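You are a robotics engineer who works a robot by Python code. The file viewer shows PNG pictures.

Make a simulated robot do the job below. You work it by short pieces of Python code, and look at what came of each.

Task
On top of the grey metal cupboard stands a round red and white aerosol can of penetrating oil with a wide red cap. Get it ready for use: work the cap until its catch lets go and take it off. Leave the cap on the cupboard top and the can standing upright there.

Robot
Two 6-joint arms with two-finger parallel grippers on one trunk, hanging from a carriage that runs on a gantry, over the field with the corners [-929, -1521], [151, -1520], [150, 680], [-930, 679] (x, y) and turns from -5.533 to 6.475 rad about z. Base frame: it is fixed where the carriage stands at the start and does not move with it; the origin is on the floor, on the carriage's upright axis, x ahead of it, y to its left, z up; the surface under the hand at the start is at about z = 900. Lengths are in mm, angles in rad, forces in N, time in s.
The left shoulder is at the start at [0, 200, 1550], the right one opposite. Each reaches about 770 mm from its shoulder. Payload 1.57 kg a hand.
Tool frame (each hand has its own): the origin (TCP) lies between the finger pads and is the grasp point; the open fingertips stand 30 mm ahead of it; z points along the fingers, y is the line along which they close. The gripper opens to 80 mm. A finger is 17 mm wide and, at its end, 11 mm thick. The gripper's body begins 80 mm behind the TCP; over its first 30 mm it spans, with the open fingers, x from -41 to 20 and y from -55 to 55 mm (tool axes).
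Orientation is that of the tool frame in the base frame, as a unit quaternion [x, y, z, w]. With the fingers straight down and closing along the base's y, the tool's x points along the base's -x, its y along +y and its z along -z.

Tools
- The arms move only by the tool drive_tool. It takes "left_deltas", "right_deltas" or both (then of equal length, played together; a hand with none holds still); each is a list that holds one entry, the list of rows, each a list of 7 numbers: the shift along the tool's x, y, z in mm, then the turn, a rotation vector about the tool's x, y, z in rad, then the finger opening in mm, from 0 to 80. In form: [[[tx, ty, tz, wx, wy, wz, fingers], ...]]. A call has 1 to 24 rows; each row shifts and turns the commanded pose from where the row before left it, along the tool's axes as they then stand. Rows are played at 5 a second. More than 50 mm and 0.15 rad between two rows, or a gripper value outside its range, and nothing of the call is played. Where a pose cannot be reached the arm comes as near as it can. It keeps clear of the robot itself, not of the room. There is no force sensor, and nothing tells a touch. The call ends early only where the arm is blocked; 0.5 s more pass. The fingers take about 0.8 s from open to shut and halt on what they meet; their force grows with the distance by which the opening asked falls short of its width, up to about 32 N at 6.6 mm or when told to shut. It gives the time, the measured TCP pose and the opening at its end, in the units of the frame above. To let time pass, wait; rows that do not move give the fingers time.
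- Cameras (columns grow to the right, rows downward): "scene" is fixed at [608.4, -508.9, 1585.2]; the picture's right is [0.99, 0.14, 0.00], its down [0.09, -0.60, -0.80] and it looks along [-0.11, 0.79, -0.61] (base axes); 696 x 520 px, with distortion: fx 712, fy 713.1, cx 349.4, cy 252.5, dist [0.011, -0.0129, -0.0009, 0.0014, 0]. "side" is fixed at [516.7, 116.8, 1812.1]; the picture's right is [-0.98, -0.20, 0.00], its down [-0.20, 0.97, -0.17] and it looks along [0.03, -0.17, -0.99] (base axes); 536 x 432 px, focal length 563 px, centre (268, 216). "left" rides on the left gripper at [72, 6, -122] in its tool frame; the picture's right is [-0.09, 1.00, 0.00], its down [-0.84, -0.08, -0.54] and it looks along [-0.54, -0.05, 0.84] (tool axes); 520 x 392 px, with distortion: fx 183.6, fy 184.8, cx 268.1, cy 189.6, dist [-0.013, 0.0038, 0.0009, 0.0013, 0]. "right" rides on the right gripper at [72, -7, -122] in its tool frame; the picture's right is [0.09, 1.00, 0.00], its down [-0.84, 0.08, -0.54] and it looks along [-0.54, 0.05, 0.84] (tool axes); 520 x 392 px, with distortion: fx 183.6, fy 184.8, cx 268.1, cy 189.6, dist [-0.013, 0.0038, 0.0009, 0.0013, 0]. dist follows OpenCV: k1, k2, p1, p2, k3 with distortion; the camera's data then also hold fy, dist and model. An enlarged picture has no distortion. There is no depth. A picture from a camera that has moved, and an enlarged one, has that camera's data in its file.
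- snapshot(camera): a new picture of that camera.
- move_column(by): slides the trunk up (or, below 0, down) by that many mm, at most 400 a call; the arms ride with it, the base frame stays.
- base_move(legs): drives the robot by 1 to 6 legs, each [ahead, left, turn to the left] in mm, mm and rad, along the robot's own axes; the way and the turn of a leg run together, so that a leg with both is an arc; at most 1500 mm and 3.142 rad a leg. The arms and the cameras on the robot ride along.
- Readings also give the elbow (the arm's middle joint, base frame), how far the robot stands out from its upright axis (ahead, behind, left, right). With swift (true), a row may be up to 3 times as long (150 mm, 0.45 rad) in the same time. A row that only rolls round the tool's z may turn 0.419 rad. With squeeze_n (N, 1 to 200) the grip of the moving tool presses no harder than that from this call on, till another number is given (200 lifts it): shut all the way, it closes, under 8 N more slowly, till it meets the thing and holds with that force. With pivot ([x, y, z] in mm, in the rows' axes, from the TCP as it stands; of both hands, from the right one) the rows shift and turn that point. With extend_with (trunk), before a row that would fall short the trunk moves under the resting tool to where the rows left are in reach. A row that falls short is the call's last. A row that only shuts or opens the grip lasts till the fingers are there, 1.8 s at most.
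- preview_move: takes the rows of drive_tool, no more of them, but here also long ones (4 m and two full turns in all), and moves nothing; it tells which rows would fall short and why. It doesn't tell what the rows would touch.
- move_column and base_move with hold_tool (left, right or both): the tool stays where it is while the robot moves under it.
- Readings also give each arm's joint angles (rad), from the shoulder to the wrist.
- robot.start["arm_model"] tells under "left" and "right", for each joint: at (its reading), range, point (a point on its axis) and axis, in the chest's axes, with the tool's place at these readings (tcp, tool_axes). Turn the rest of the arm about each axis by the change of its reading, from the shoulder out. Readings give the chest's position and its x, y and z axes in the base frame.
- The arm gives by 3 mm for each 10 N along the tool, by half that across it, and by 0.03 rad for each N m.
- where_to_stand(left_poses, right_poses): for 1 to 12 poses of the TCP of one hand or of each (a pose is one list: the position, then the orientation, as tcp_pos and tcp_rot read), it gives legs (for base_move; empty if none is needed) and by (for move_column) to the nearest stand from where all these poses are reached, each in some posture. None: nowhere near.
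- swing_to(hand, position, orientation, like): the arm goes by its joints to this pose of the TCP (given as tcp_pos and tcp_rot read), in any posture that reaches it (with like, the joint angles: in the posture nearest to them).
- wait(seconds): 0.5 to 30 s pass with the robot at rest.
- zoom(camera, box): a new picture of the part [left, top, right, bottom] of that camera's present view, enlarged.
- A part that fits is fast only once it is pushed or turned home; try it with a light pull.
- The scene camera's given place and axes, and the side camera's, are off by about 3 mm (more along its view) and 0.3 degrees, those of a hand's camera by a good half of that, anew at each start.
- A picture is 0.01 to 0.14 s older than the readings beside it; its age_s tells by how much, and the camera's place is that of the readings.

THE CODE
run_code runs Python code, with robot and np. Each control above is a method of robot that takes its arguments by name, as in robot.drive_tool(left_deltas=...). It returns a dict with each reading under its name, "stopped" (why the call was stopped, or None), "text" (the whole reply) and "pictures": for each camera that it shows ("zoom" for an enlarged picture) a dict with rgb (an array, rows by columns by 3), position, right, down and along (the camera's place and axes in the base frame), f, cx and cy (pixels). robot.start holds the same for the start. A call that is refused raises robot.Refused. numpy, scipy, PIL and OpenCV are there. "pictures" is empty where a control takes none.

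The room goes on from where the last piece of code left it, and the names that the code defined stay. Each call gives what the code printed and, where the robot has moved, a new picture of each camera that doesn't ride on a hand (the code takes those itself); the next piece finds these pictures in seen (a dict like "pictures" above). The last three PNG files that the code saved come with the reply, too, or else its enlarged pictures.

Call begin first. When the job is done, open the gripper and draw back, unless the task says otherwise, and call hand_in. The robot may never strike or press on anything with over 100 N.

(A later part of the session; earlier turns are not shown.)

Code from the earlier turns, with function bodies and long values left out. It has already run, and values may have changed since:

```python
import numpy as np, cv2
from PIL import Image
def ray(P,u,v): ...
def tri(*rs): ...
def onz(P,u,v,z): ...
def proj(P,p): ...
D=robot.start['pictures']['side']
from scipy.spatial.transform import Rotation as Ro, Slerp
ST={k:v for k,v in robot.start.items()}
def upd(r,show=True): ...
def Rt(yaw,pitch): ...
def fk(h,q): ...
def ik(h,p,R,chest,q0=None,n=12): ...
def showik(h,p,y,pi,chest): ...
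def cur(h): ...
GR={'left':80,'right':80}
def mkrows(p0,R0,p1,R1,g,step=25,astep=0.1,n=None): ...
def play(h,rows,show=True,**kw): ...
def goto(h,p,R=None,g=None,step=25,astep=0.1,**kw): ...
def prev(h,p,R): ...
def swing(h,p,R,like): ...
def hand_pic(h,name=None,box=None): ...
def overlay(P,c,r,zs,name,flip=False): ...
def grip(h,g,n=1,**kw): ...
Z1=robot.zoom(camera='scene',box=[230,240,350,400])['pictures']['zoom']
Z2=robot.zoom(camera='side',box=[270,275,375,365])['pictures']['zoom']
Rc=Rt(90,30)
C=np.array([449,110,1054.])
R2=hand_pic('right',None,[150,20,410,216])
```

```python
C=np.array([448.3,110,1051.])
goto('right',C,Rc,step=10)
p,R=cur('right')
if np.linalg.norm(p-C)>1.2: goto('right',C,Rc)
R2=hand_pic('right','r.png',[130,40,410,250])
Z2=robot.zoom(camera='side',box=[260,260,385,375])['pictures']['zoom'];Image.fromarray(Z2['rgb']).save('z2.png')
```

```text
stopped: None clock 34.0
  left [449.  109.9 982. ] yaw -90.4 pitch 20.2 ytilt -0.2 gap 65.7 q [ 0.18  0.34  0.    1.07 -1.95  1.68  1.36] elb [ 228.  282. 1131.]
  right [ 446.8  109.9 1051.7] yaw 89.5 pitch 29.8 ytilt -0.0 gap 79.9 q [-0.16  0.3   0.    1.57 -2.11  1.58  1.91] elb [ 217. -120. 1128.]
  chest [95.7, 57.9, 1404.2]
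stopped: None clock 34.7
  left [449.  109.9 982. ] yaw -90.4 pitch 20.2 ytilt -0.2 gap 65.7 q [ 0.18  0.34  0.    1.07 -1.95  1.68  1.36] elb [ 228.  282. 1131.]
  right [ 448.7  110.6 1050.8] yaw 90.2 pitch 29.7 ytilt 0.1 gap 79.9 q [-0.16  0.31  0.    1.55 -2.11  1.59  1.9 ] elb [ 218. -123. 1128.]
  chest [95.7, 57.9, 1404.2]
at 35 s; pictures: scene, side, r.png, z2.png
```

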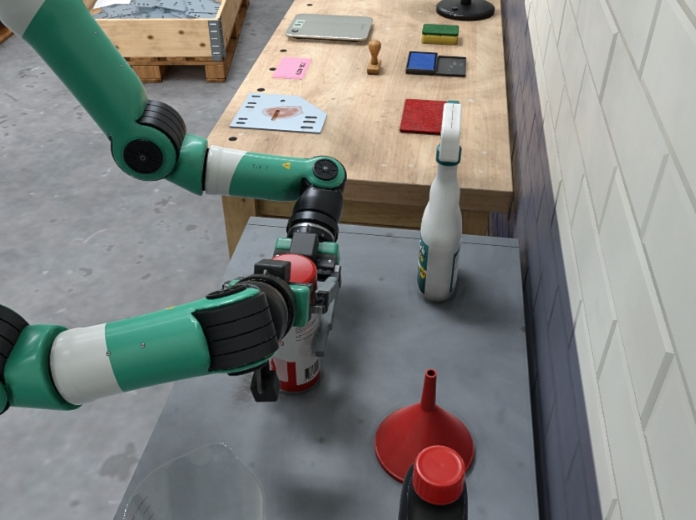

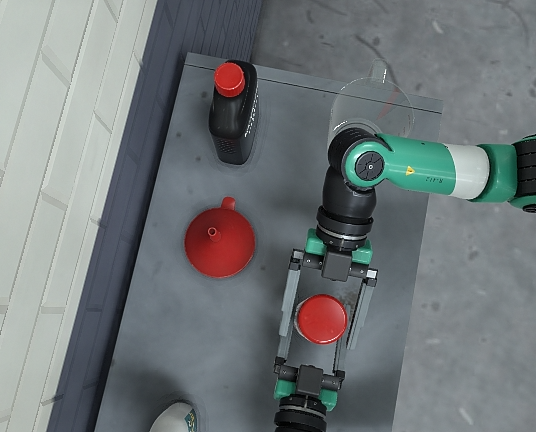

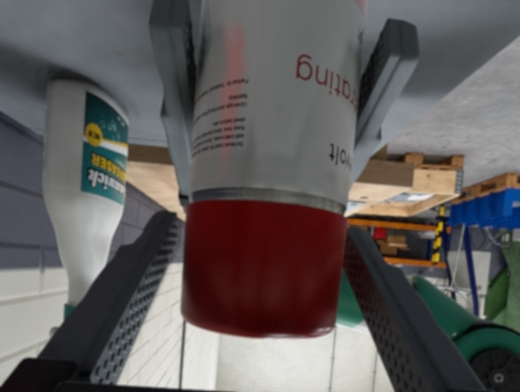

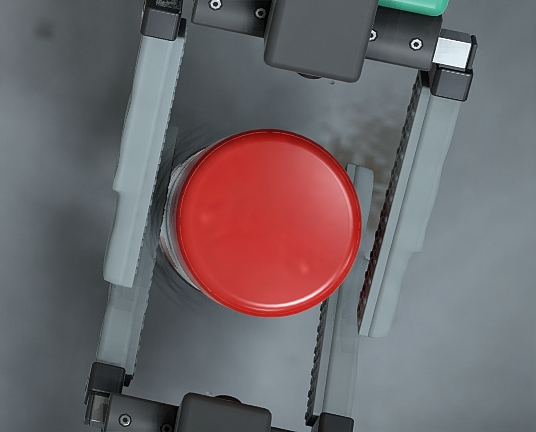

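```python
grip('right',0,squeeze_n=8)
grip('right',0,n=2,squeeze_n=200)
P0,R0=cur('right');LP0,LR0=cur('left')
CMD=[P0.copy(),R0.copy()]
def rcmd(dp,rv=(0,0,0),piv=None,n=None,step=1.5,astep=.02,show=False):
    # commanded right pose = start pose turned by world rotvec rv about piv, shifted by dp
    Q=Ro.from_rotvec(rv).as_matrix();piv=P0 if piv is None else np.array(piv,float)
    p=piv+Q@(P0-piv)+np.array(dp,float);R=Q@R0
    r=play('right',mkrows(CMD[0],CMD[1],p,R,GR['right'],step,astep,n),show=show)
    CMD[0],CMD[1]=p,R
    a,B=cur('right');b,Cc=cur('left')
    print('cmd',np.round(p-P0,1),np.round(rv,3),'| R',np.round(a-P0,1),np.round(Ro.from_matrix(B@R0.T).as_rotvec(),3),ST['right_finger_gap'],'| L',np.round(b-LP0,1),np.round(Ro.from_matrix(Cc@LR0.T).as_rotvec(),3),ST['left_finger_gap'],r['stopped'])
def look():
    return hand_pic('right',None,[190,105,350,235])['rgb'][::-1,::-1]
ims=[look()]
rcmd([0,0,3]);ims.append(look())
rcmd([0,0,6]);ims.append(look())
Image.fromarray(np.hstack(ims)).save('r.png')
```

```text
stopped: None clock 36.3
  left [449.  109.9 982. ] yaw -90.3 pitch 20.1 ytilt -0.2 gap 65.7 q [ 0.18  0.34  0.    1.07 -1.95  1.68  1.36] elb [ 228.  282. 1131.]
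  right [ 448.4  110.6 1051.3] yaw 90.1 pitch 30.3 ytilt -0.1 gap 65.0 q [-0.16  0.31  0.    1.56 -2.12  1.59  1.9 ] elb [ 218. -123. 1128.]
  chest [95.7, 57.9, 1404.2]
stopped: None clock 36.8
  left [449.  109.9 982. ] yaw -90.3 pitch 20.1 ytilt -0.4 gap 65.7 q [ 0.18  0.34  0.    1.07 -1.95  1.68  1.36] elb [ 228.  282. 1131.]
  right [ 448.4  110.6 1051.3] yaw 90.1 pitch 30.3 ytilt -0.1 gap 64.3 q [-0.16  0.31  0.    1.56 -2.12  1.59  1.9 ] elb [ 218. -123. 1128.]
  chest [95.7, 57.9, 1404.2]
cmd [0. 0. 3.] [0 0 0] | R [0.3 0.3 1.7] [ 0.001 -0.001 -0.001] 64.3 | L [-0.7 -1.2  0.9] [-0.001 -0.003  0.002] 65.7 None
cmd [0. 0. 6.] [0 0 0] | R [ 0.1 -0.2  6.6] [0. 0. 0.] 64.3 | L [-0.1 -0.7 -0.2] [0.001 0.    0.005] 65.7 None
at 38 s; pictures: scene, side, r.png
```

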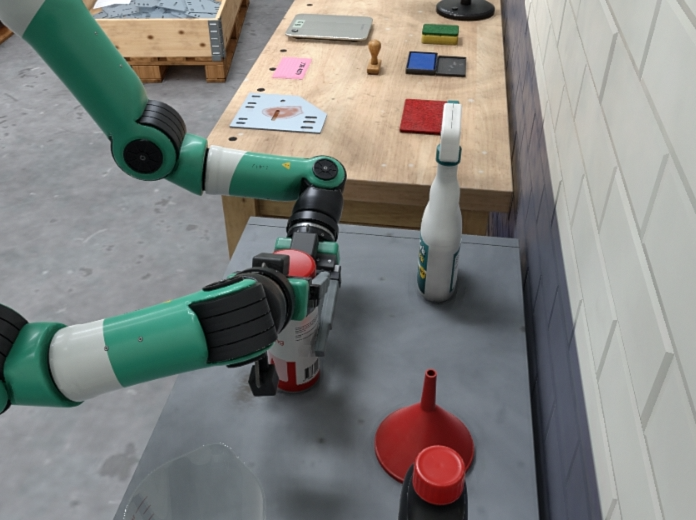

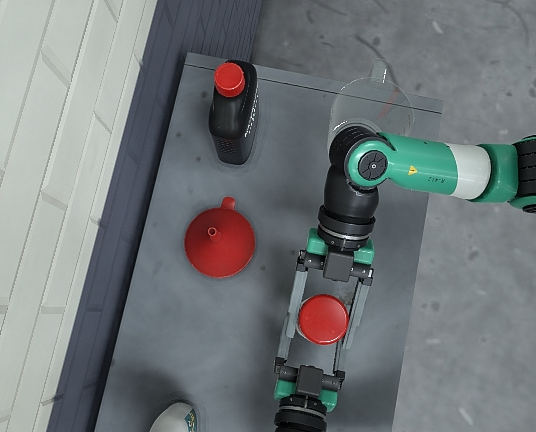

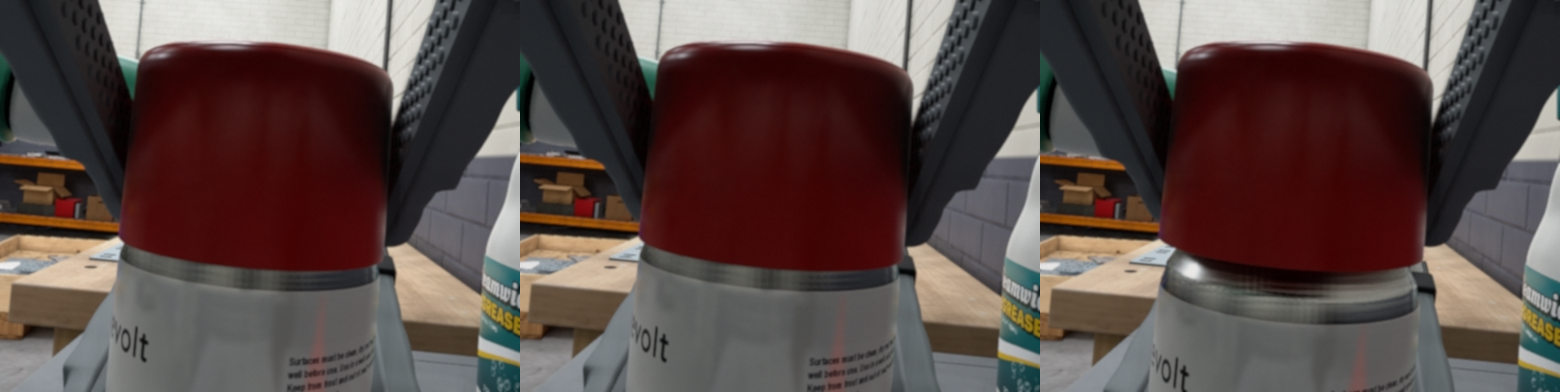

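```python
rcmd([0,0,20],step=3);ims=[look()]
rcmd([0,0,65],step=6)
ims.append(hand_pic('right',None,[150,40,390,230])['rgb'][::-1,::-1])
Image.fromarray(np.hstack(ims)).save('r.png')
```

```text
cmd [ 0.  0. 20.] [0 0 0] | R [ 0.9 -0.2 19.4] [0. 0. 0.] 64.3 | L [-0.1 -0.8 -0.2] [ 0.002 -0.     0.002] 65.7 None
cmd [ 0.  0. 65.] [0 0 0] | R [ 0.7 -1.1 65.8] [-0.001 -0.001  0.001] 64.3 | L [ 0.  -0.8 -0.2] [ 0.002 -0.     0.002] 65.7 None
at 42 s; pictures: scene, side, r.png
```

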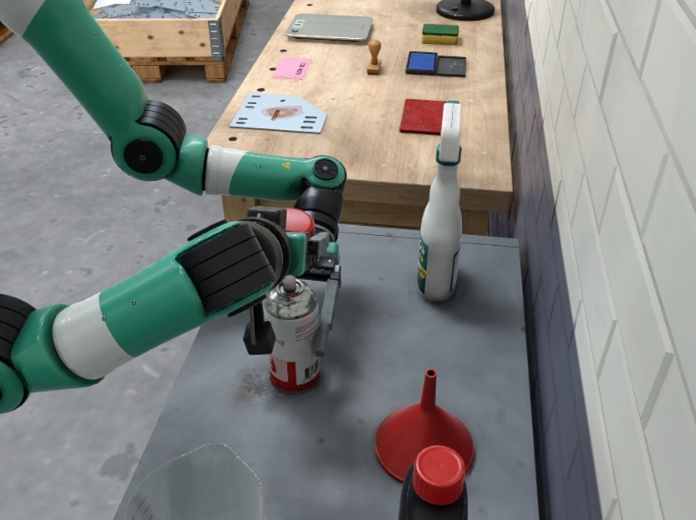

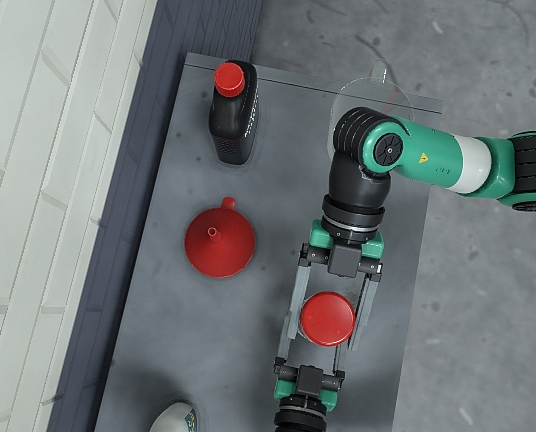

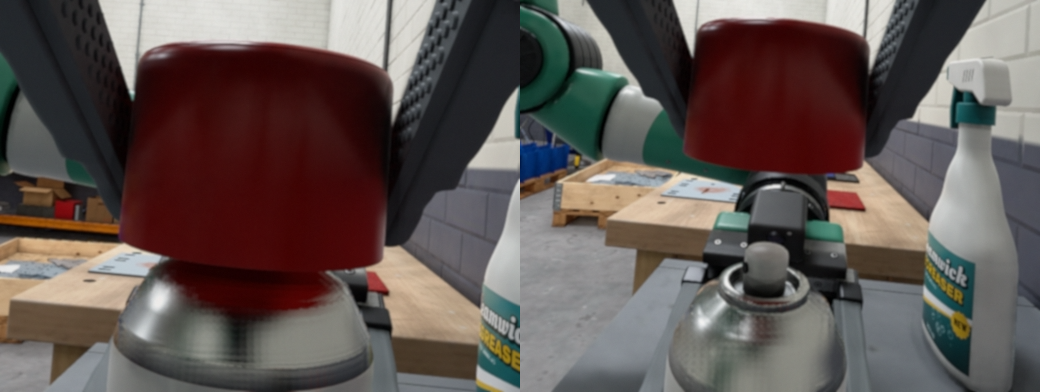

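```python
goto('right',(445,75,1155),Rt(85,30),step=12)
goto('left',(450,110,1003),Rt(-90,20),step=7)
goto('left',(555,165,1005),Rt(-35,20),step=15,astep=.06)
goto('left',(631,124,1000),Rt(-35,20),step=12)
L2=hand_pic('left','l.png',[110,20,430,260])
R2=hand_pic('right','r.png',[190,105,350,235])
```

```text
stopped: None clock 43.2
  left [449.  109.2 981.8] yaw -90.1 pitch 20.2 ytilt -0.2 gap 65.7 q [ 0.18  0.34  0.    1.07 -1.95  1.68  1.36] elb [ 229.  280. 1130.]
  right [ 443.8   77.2 1156.5] yaw 85.0 pitch 29.9 ytilt -0.0 gap 64.3 q [-0.07  0.36  0.    1.96 -2.06  1.81  2.3 ] elb [ 233. -132. 1133.]
  chest [95.7, 58.0, 1404.2]
stopped: None clock 44.3
  left [ 450.1  109.3 1003. ] yaw -90.2 pitch 19.9 ytilt -0.3 gap 65.7 q [ 0.18  0.32  0.    1.19 -1.93  1.72  1.45] elb [ 221.  280. 1128.]
  right [ 444.    77.2 1156.3] yaw 85.0 pitch 29.9 ytilt -0.0 gap 64.3 q [-0.07  0.36  0.    1.96 -2.06  1.81  2.3 ] elb [ 233. -132. 1133.]
  chest [95.7, 57.9, 1404.2]
stopped: None clock 48.3
  left [ 555.4  167.5 1005.1] yaw -35.0 pitch 19.9 ytilt 0.2 gap 65.7 q [ 0.11  0.05  0.    1.56 -2.12  0.8   2.  ] elb [ 149.  262. 1101.]
  right [ 443.9   77.1 1156.3] yaw 85.0 pitch 29.9 ytilt -0.0 gap 64.3 q [-0.07  0.36  0.    1.96 -2.06  1.81  2.3 ] elb [ 233. -132. 1133.]
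  chest [95.6, 57.9, 1404.2]
stopped: None clock 50.5
  left [631.1 122.9 998.3] yaw -34.7 pitch 19.9 ytilt 0.2 gap 65.7 q [-0.04  0.33  0.    1.14 -2.06  0.61  1.93] elb [ 227.  252. 1127.]
  right [ 443.8   77.2 1156.2] yaw 85.0 pitch 29.9 ytilt -0.0 gap 64.3 q [-0.07  0.36  0.    1.96 -2.06  1.81  2.3 ] elb [ 233. -132. 1133.]
  chest [95.6, 58.0, 1404.2]
at 51 s; pictures: scene, side, l.png, r.png
```

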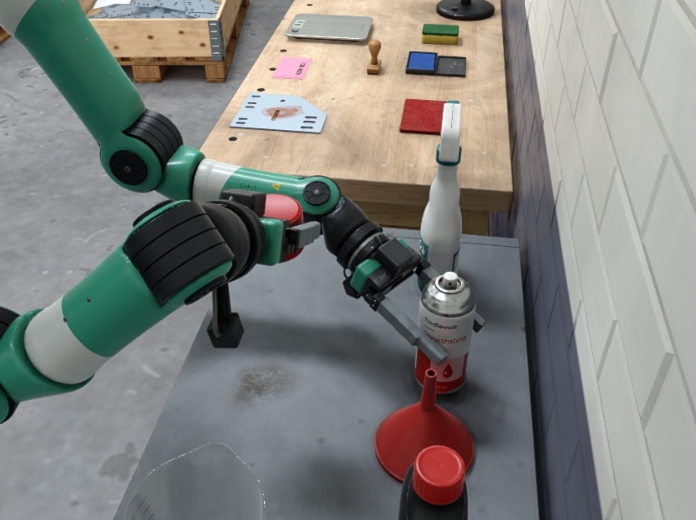

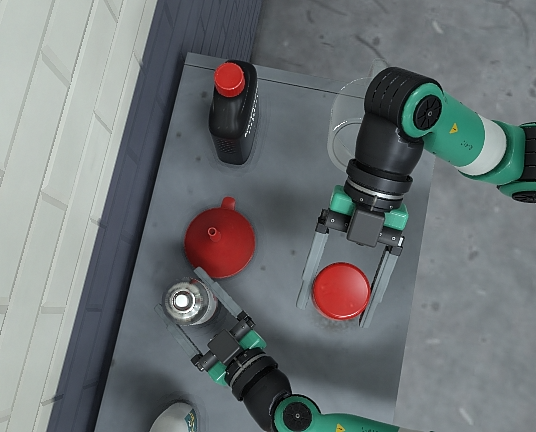

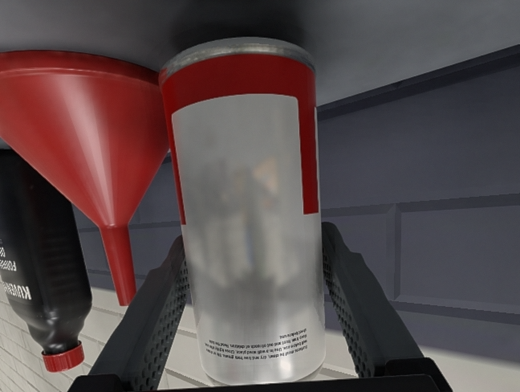

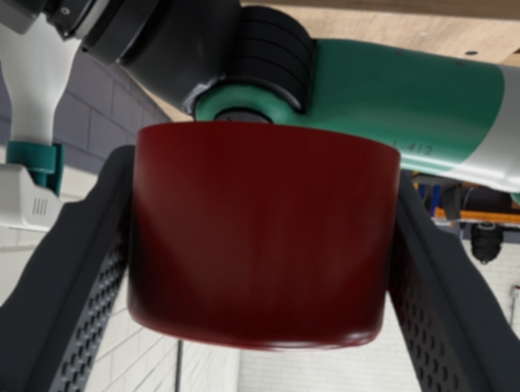

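```python
goto('left',(631,123,980.7),Rt(-35,20),step=4)
play('left',[[0,0,0,0,0,0,g] for g in (64,68,72,76,80,80)]);GR['left']=80
p,R=cur('left')
L2=hand_pic('left','l.png',[110,20,430,260])
goto('left',p-100*R[:,2],R,step=10)
```

```text
stopped: None clock 51.9
  left [631.4 124.3 983.8] yaw -34.8 pitch 20.3 ytilt -0.1 gap 65.7 q [-0.03  0.34  0.    1.07 -1.97  0.58  1.82] elb [ 232.  251. 1132.]
  right [ 443.9   77.1 1156.3] yaw 85.0 pitch 29.9 ytilt -0.0 gap 64.3 q [-0.08  0.36  0.    1.96 -2.06  1.81  2.3 ] elb [ 233. -132. 1133.]
  chest [95.7, 57.9, 1404.2]
stopped: None clock 53.5
  left [631.8 124.  983.5] yaw -34.9 pitch 20.1 ytilt -0.2 gap 79.5 q [-0.03  0.35  0.    1.06 -1.96  0.58  1.81] elb [ 232.  251. 1132.]
  right [ 444.1   77.2 1156.3] yaw 85.0 pitch 29.9 ytilt -0.0 gap 64.3 q [-0.07  0.36  0.    1.96 -2.06  1.81  2.3 ] elb [ 233. -132. 1133.]
  chest [95.8, 58.0, 1404.2]
stopped: None clock 56.0
  left [ 552.4  178.6 1016.5] yaw -34.9 pitch 20.1 ytilt -0.2 gap 79.5 q [ 0.15  0.05  0.    1.62 -2.14  0.86  2.04] elb [ 144.  266. 1102.]
  right [ 444.    77.2 1156.3] yaw 85.0 pitch 29.9 ytilt -0.0 gap 64.3 q [-0.07  0.36  0.    1.96 -2.06  1.81  2.3 ] elb [ 233. -132. 1133.]
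  chest [95.7, 58.0, 1404.2]
at 56 s; pictures: scene, side, l.png
```

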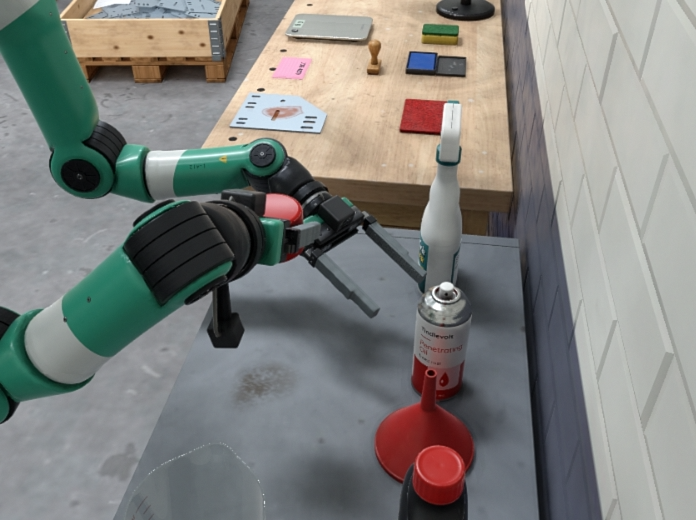

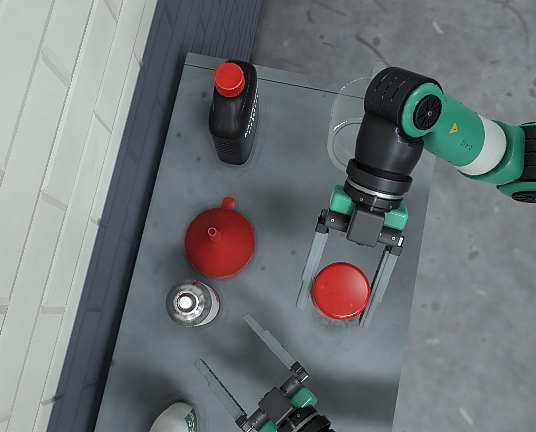

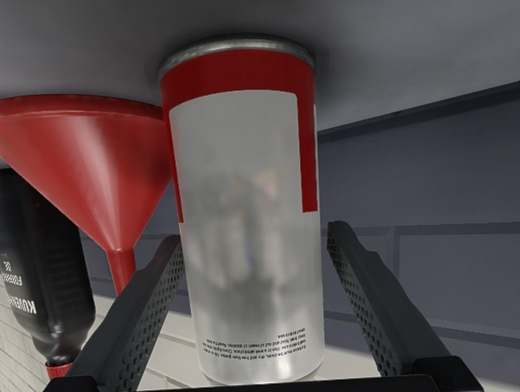

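```python
showik('left',(430,340,1120),-35,20,ST['chest position'])
goto('left',(430,340,1120),Rt(-35,20),step=20)
R2=hand_pic('right',None,[190,105,350,235])
p,R=cur('right')
overlay(R2,p[:2],33,[p[2]-21.5,p[2]+24],'r.png')
showik('right',(470,170,923),75,30,ST['chest position'])
showik('right',(470,170,1000),75,30,ST['chest position'])
```

```text
left (430, 340, 1120) -35 20 [95.7, 58.0, 1404.2]
     [ 0.9   0.03  0.    2.09 -1.9   1.7   2.11] elbow [ 122.  290. 1102.]
stopped: None clock 58.9
  left [ 431.7  339.9 1118.7] yaw -35.3 pitch 19.7 ytilt 0.2 gap 79.5 q [ 0.9   0.02  0.    2.08 -1.9   1.7   2.09] elb [ 123.  291. 1102.]
  right [ 444.1   77.2 1156.4] yaw 85.0 pitch 29.9 ytilt -0.0 gap 64.3 q [-0.08  0.36  0.    1.96 -2.06  1.81  2.3 ] elb [ 233. -132. 1133.]
  chest [95.8, 57.9, 1404.2]
right (470, 170, 923) 75 30 [95.8, 57.9, 1404.2]
     [-0.36  0.32  0.    0.99 -2.04  0.9   1.65] elbow [ 215.  -96. 1128.]
     [-0.36  0.32  0.    0.99  1.1  -0.9  -1.49] elbow [ 215.  -96. 1128.]
right (470, 170, 1000) 75 30 [95.8, 57.9, 1404.2]
     [-0.36  0.26  0.    1.42 -2.24  1.1   2.02] elbow [ 198. -103. 1120.]
at 59 s; pictures: scene, side, r.png
```

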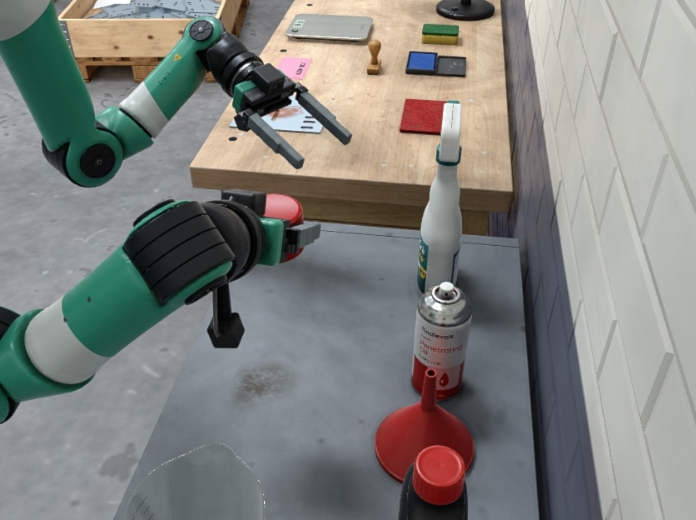

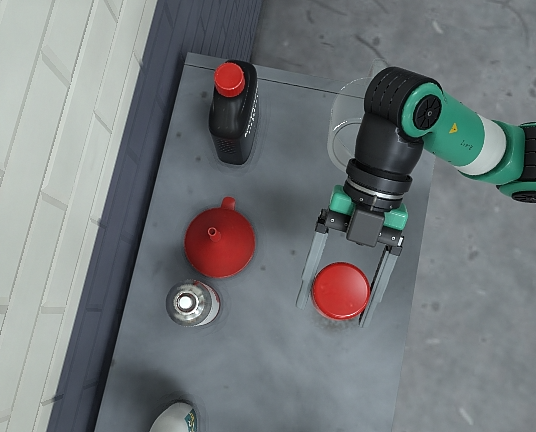

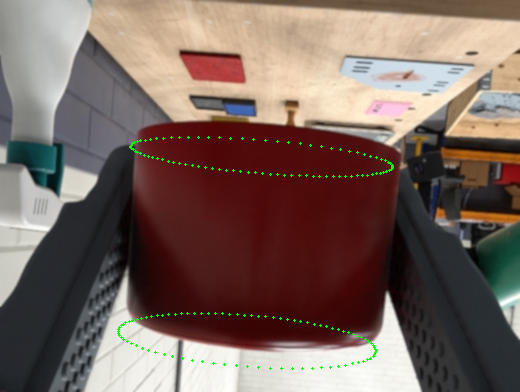

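```python
goto('right',(470,165,1040),Rt(75,30),step=15)
goto('right',(470,165,946),Rt(75,30),step=10)
Z1=robot.zoom(camera='scene',box=[190,270,390,430])['pictures']['zoom'];Image.fromarray(Z1['rgb']).save('z1.png')
L2=hand_pic('left','l.png',[60,0,260,150])
R2=hand_pic('right','r.png',[170,70,370,220])
```

```text
stopped: None clock 61.4
  left [ 431.6  339.8 1118.7] yaw -35.3 pitch 19.7 ytilt 0.2 gap 79.5 q [ 0.9   0.02  0.    2.08 -1.9   1.7   2.09] elb [ 122.  289. 1102.]
  right [ 469.1  162.5 1039.4] yaw 75.2 pitch 29.6 ytilt 0.3 gap 64.3 q [-0.34  0.26  0.    1.58 -2.27  1.23  2.13] elb [ 197. -105. 1121.]
  chest [95.8, 58.0, 1404.2]
stopped: None clock 64.0
  left [ 431.5  339.8 1118.6] yaw -35.2 pitch 19.7 ytilt 0.2 gap 79.5 q [ 0.9   0.02  0.    2.08 -1.9   1.7   2.09] elb [ 122.  289. 1102.]
  right [471.7 165.9 945.2] yaw 74.8 pitch 30.3 ytilt -0.5 gap 64.3 q [-0.36  0.29  0.    1.14 -2.12  0.97  1.77] elb [ 206.  -98. 1125.]
  chest [95.7, 58.0, 1404.2]
at 64 s; pictures: scene, side, z1.png, l.png, r.png
```

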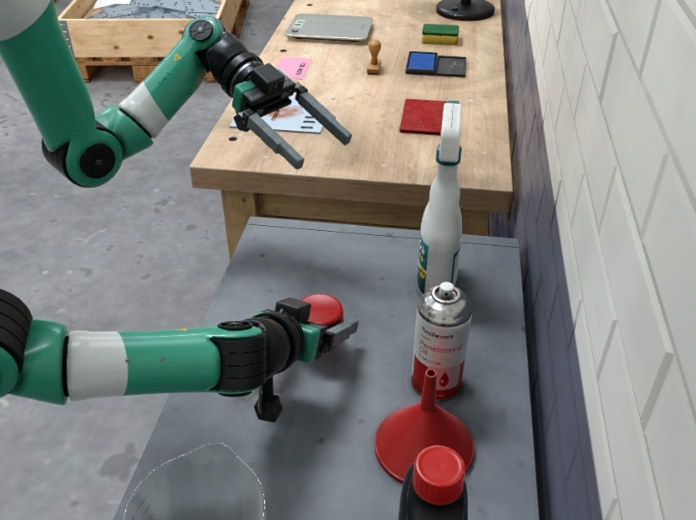

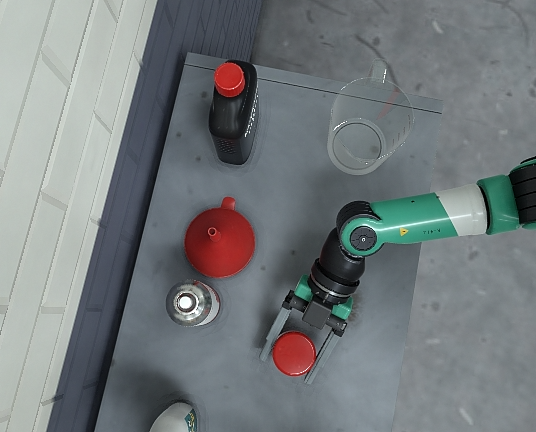

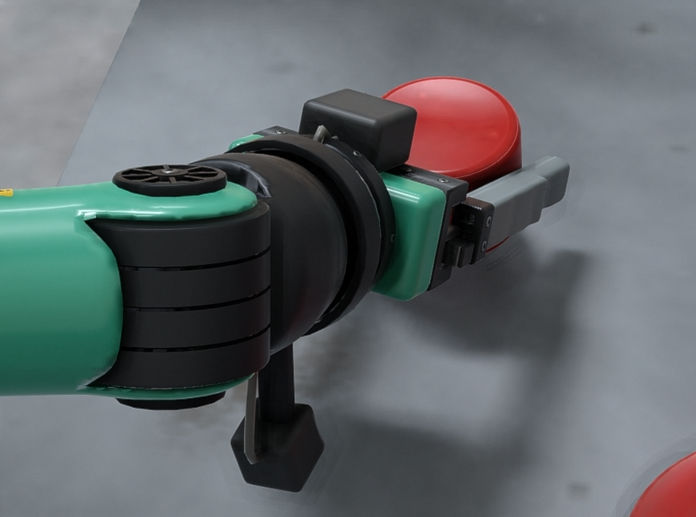

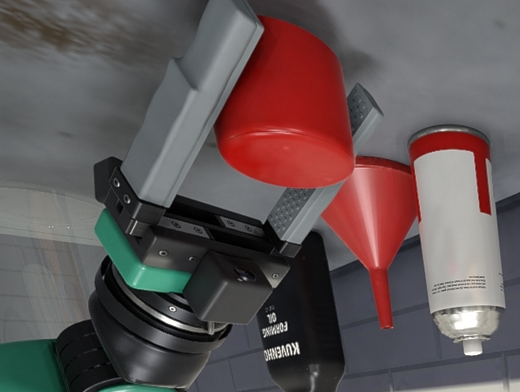

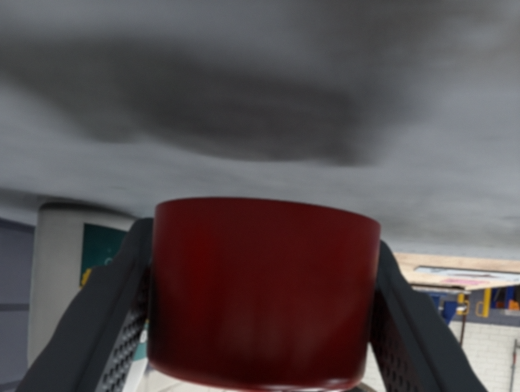

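```python
goto('right',(471,165,931),Rt(75,30),step=4)
ims=[hand_pic('right',None,[180,80,360,215])['rgb'][::-1,::-1]]
p,R=cur('right')
goto('right',(p[0],p[1],926.5),Rt(75,30),step=1.5)
ims.append(hand_pic('right',None,[180,80,360,215])['rgb'][::-1,::-1])
Image.fromarray(np.hstack(ims)).save('r.png')
Z1=robot.zoom(camera='scene',box=[240,300,380,440])['pictures']['zoom'];Image.fromarray(Z1['rgb']).save('z1.png')
```

```text
stopped: None clock 65.3
  left [ 431.6  339.8 1118.6] yaw -35.4 pitch 19.7 ytilt 0.1 gap 79.5 q [ 0.9   0.02  0.    2.08 -1.9   1.7   2.09] elb [ 122.  289. 1102.]
  right [470.  164.8 931.4] yaw 74.9 pitch 30.1 ytilt 0.2 gap 64.3 q [-0.35  0.3   0.    1.05 -2.07  0.94  1.69] elb [ 210. -101. 1128.]
  chest [95.8, 58.0, 1404.2]
stopped: None clock 66.3
  left [ 431.6  339.8 1118.6] yaw -35.3 pitch 19.7 ytilt 0.2 gap 79.5 q [ 0.9   0.02  0.    2.08 -1.9   1.7   2.09] elb [ 122.  289. 1102.]
  right [470.8 164.6 925.4] yaw 74.9 pitch 30.1 ytilt 0.2 gap 64.3 q [-0.35  0.32  0.    1.01 -2.05  0.93  1.66] elb [ 213. -100. 1128.]
  chest [95.8, 58.0, 1404.2]
at 66 s; pictures: scene, side, r.png, z1.png
```

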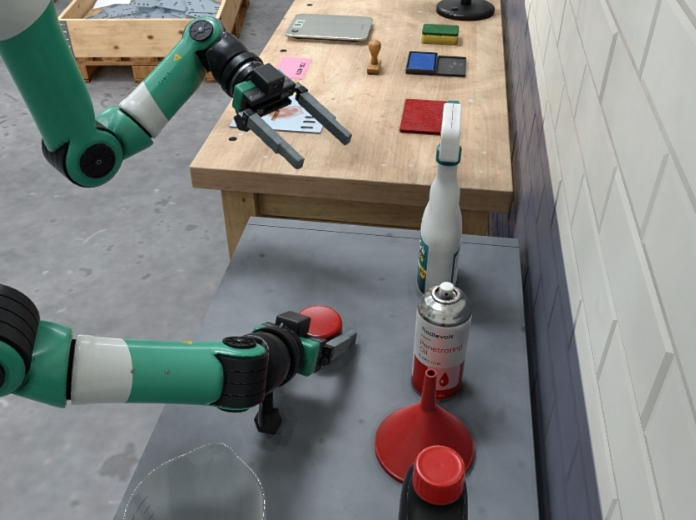

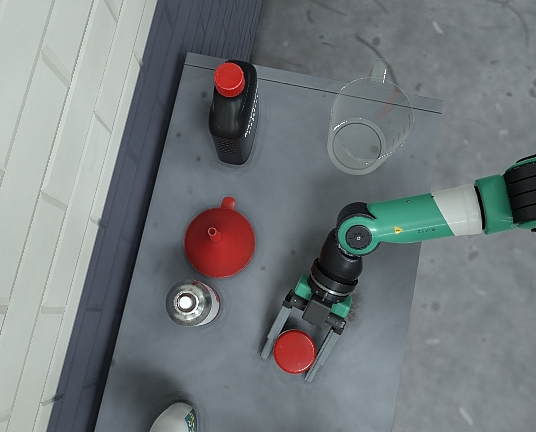

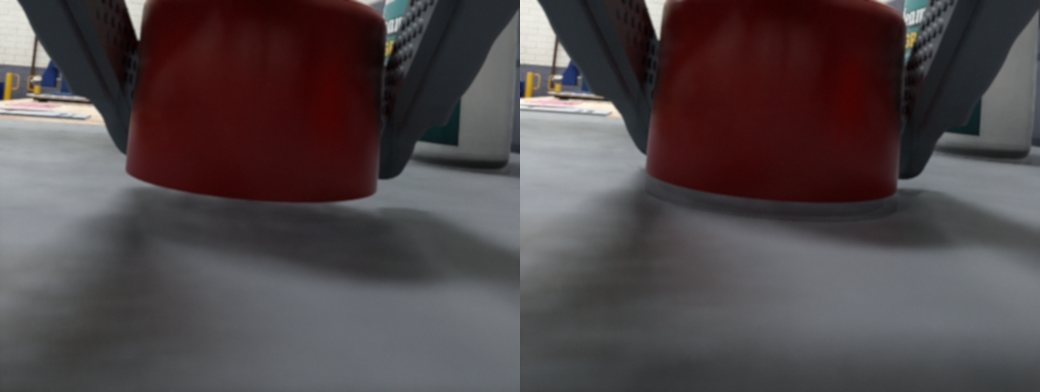

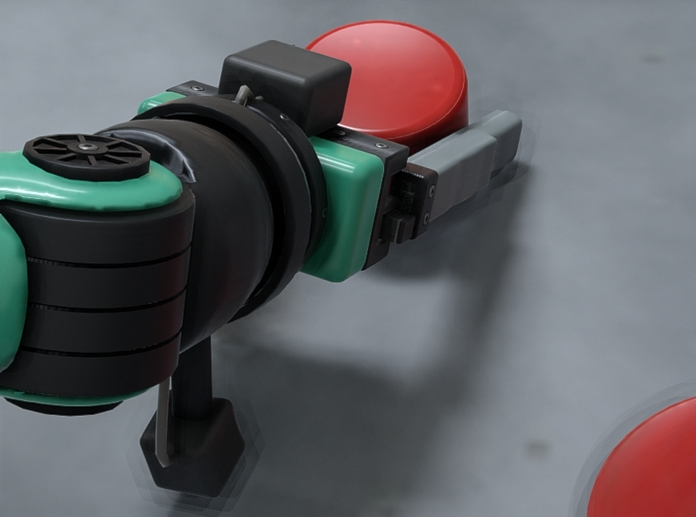

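```python
p,R=cur('right')
goto('right',p-[0,0,1.3],R,step=.7)
ims=[hand_pic('right',None,[180,80,360,215])['rgb'][::-1,::-1]]
play('right',[[0,0,0,0,0,0,g] for g in (62,66,70,75,80,80)]);GR['right']=80
ims.append(hand_pic('right',None,[180,80,360,215])['rgb'][::-1,::-1])
Image.fromarray(np.hstack(ims)).save('r.png')
p,R=cur('right')
goto('right',p+[0,0,30]-10*R[:,2],R,step=6)
goto('right',(450,110,1100),Rt(75,30),step=20)
```

```text
stopped: None clock 66.8
  left [ 431.6  339.8 1118.6] yaw -35.4 pitch 19.7 ytilt 0.1 gap 79.5 q [ 0.9   0.02  0.    2.08 -1.9   1.7   2.09] elb [ 122.  289. 1102.]
  right [470.2 164.3 925.3] yaw 74.9 pitch 30.1 ytilt 0.2 gap 64.3 q [-0.35  0.32  0.    1.   -2.04  0.92  1.65] elb [ 215.  -98. 1127.]
  chest [95.8, 58.0, 1404.2]
stopped: None clock 68.5
  left [ 431.6  339.8 1118.6] yaw -35.2 pitch 19.7 ytilt 0.2 gap 79.5 q [ 0.9   0.02  0.    2.08 -1.9   1.7   2.09] elb [ 122.  289. 1102.]
  right [470.  164.4 925.2] yaw 74.8 pitch 29.9 ytilt -0.2 gap 80.1 q [-0.35  0.31  0.    1.   -2.04  0.92  1.64] elb [ 212.  -99. 1128.]
  chest [95.8, 58.0, 1404.2]
stopped: None clock 70.4
  left [ 431.6  339.8 1118.6] yaw -35.2 pitch 19.7 ytilt 0.2 gap 79.5 q [ 0.9   0.02  0.    2.08 -1.9   1.7   2.09] elb [ 122.  288. 1104.]
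  right [467.6 156.1 957.1] yaw 75.1 pitch 29.8 ytilt -0.1 gap 80.1 q [-0.33  0.25  0.    1.25 -2.14  1.03  1.82] elb [ 198. -107. 1118.]
  chest [95.8, 57.9, 1404.2]
stopped: None clock 72.5
  left [ 431.6  339.8 1118.6] yaw -35.2 pitch 19.7 ytilt 0.2 gap 79.5 q [ 0.9   0.02  0.    2.08 -1.9   1.7   2.09] elb [ 122.  288. 1104.]
  right [ 453.4  109.3 1102.4] yaw 74.8 pitch 30.0 ytilt -0.1 gap 80.1 q [-0.2   0.21  0.    1.92 -2.25  1.52  2.28] elb [ 191. -120. 1118.]
  chest [95.7, 58.0, 1404.2]
at 73 s; pictures: scene, side, r.png
```

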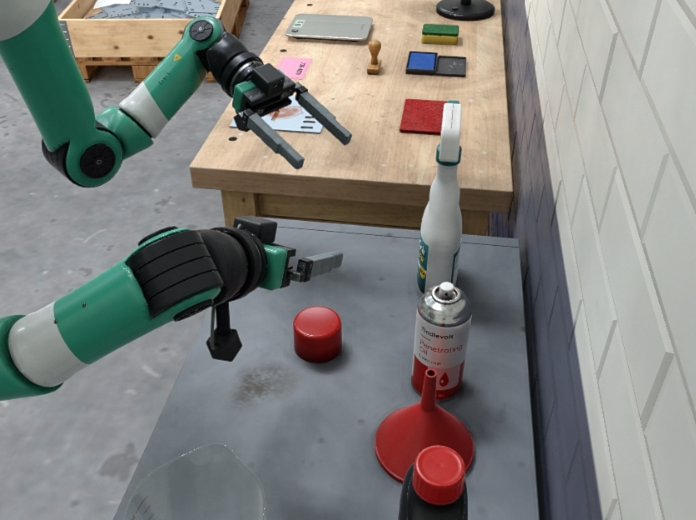

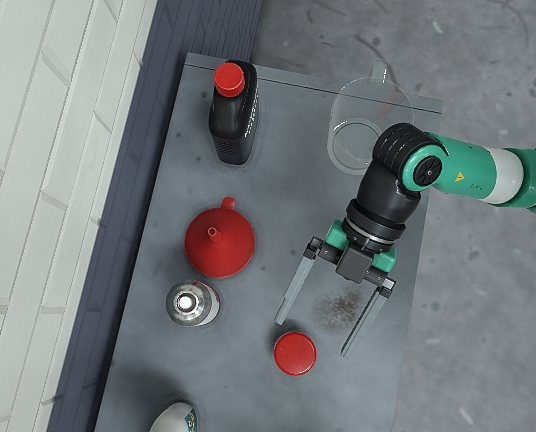

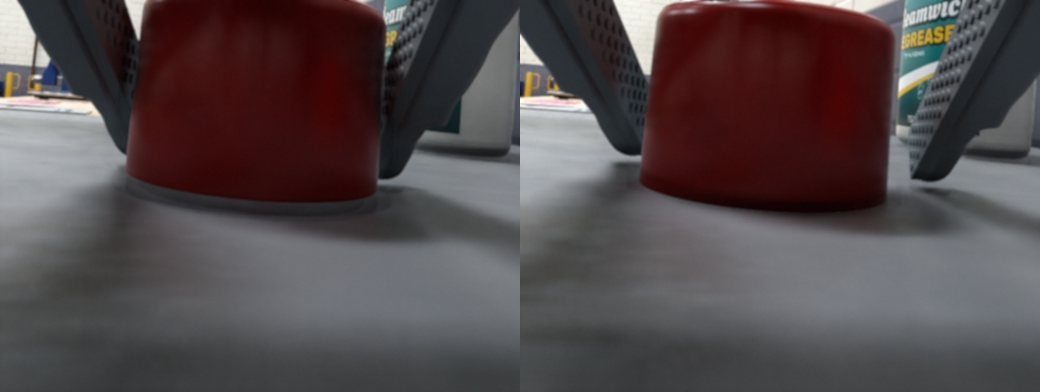

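```python
upd(robot.move_column(by=150))
upd(robot.base_move(legs=[[-200,0,0]]))
robot.wait(seconds=2)
Z1=robot.zoom(camera='scene',box=[270,250,500,420])['pictures']['zoom'];Image.fromarray(Z1['rgb']).save('z1.png')
D2=robot.snapshot(camera='side')['pictures']['side']
Image.fromarray(np.hstack([D['rgb'],D2['rgb']])).save('cmp.png')
```

```text
stopped: None clock 75.0
  left [ 431.6  339.7 1269.1] yaw -35.2 pitch 19.7 ytilt 0.2 gap 79.5 q [ 0.91  0.03  0.    2.09 -1.9   1.7   2.1 ] elb [ 123.  289. 1250.]
  right [ 452.9  108.3 1251.7] yaw 74.9 pitch 29.8 ytilt -0.2 gap 80.1 q [-0.2   0.22  0.    1.93 -2.25  1.52  2.28] elb [ 190. -121. 1263.]
  chest [96.3, 60.0, 1553.3]
stopped: None clock 76.8
  left [ 230.7  340.3 1268.4] yaw -35.3 pitch 19.7 ytilt 0.2 gap 79.5 q [ 0.9   0.03  0.    2.09 -1.9   1.7   2.1 ] elb [ -81.  298. 1252.]
  right [ 252.9  109.2 1252.3] yaw 74.7 pitch 29.9 ytilt -0.2 gap 80.1 q [-0.2   0.22  0.    1.93 -2.25  1.52  2.28] elb [ -12. -121. 1261.]
  chest [-105.8, 61.0, 1551.4]
at 79 s; pictures: scene, side, z1.png, cmp.png
```

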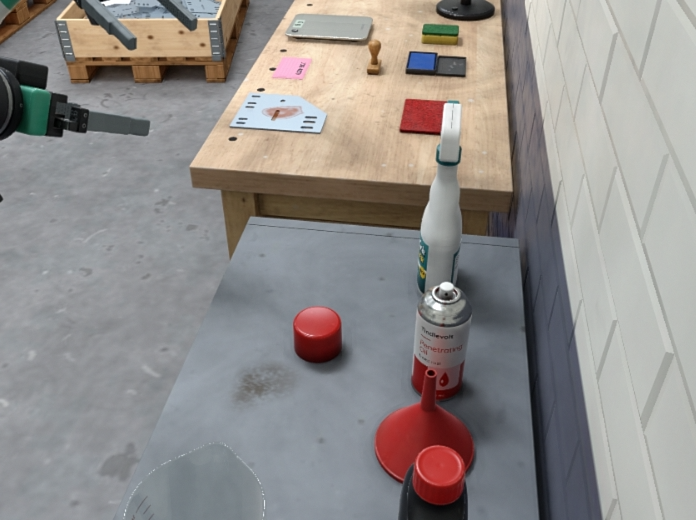

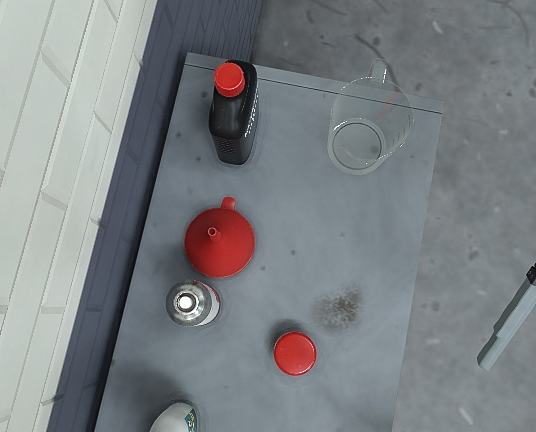

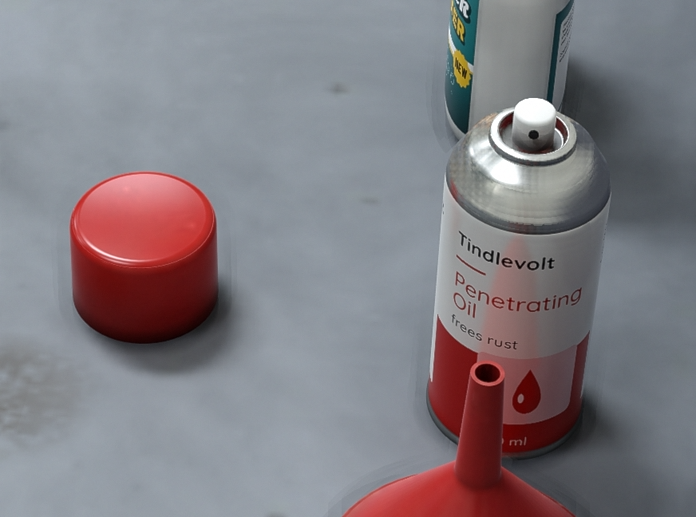

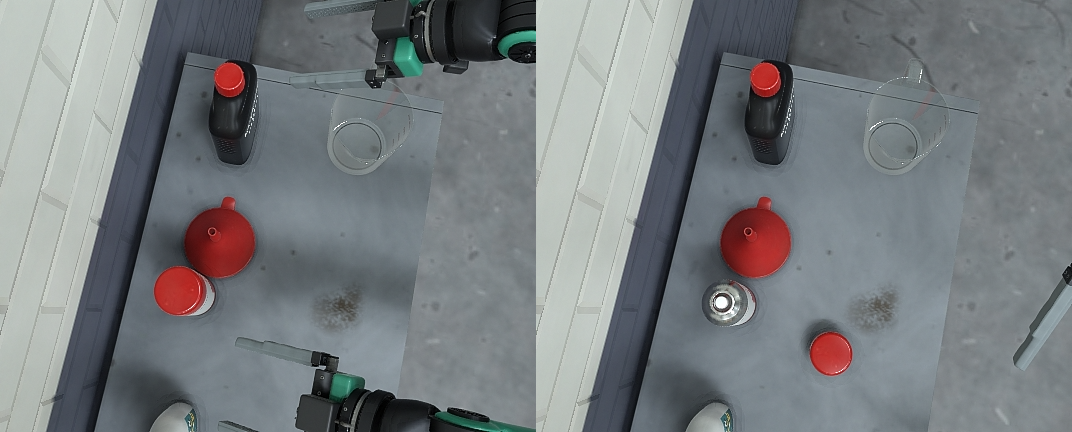

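Request:
hand_in()

```text
Handed in.
```

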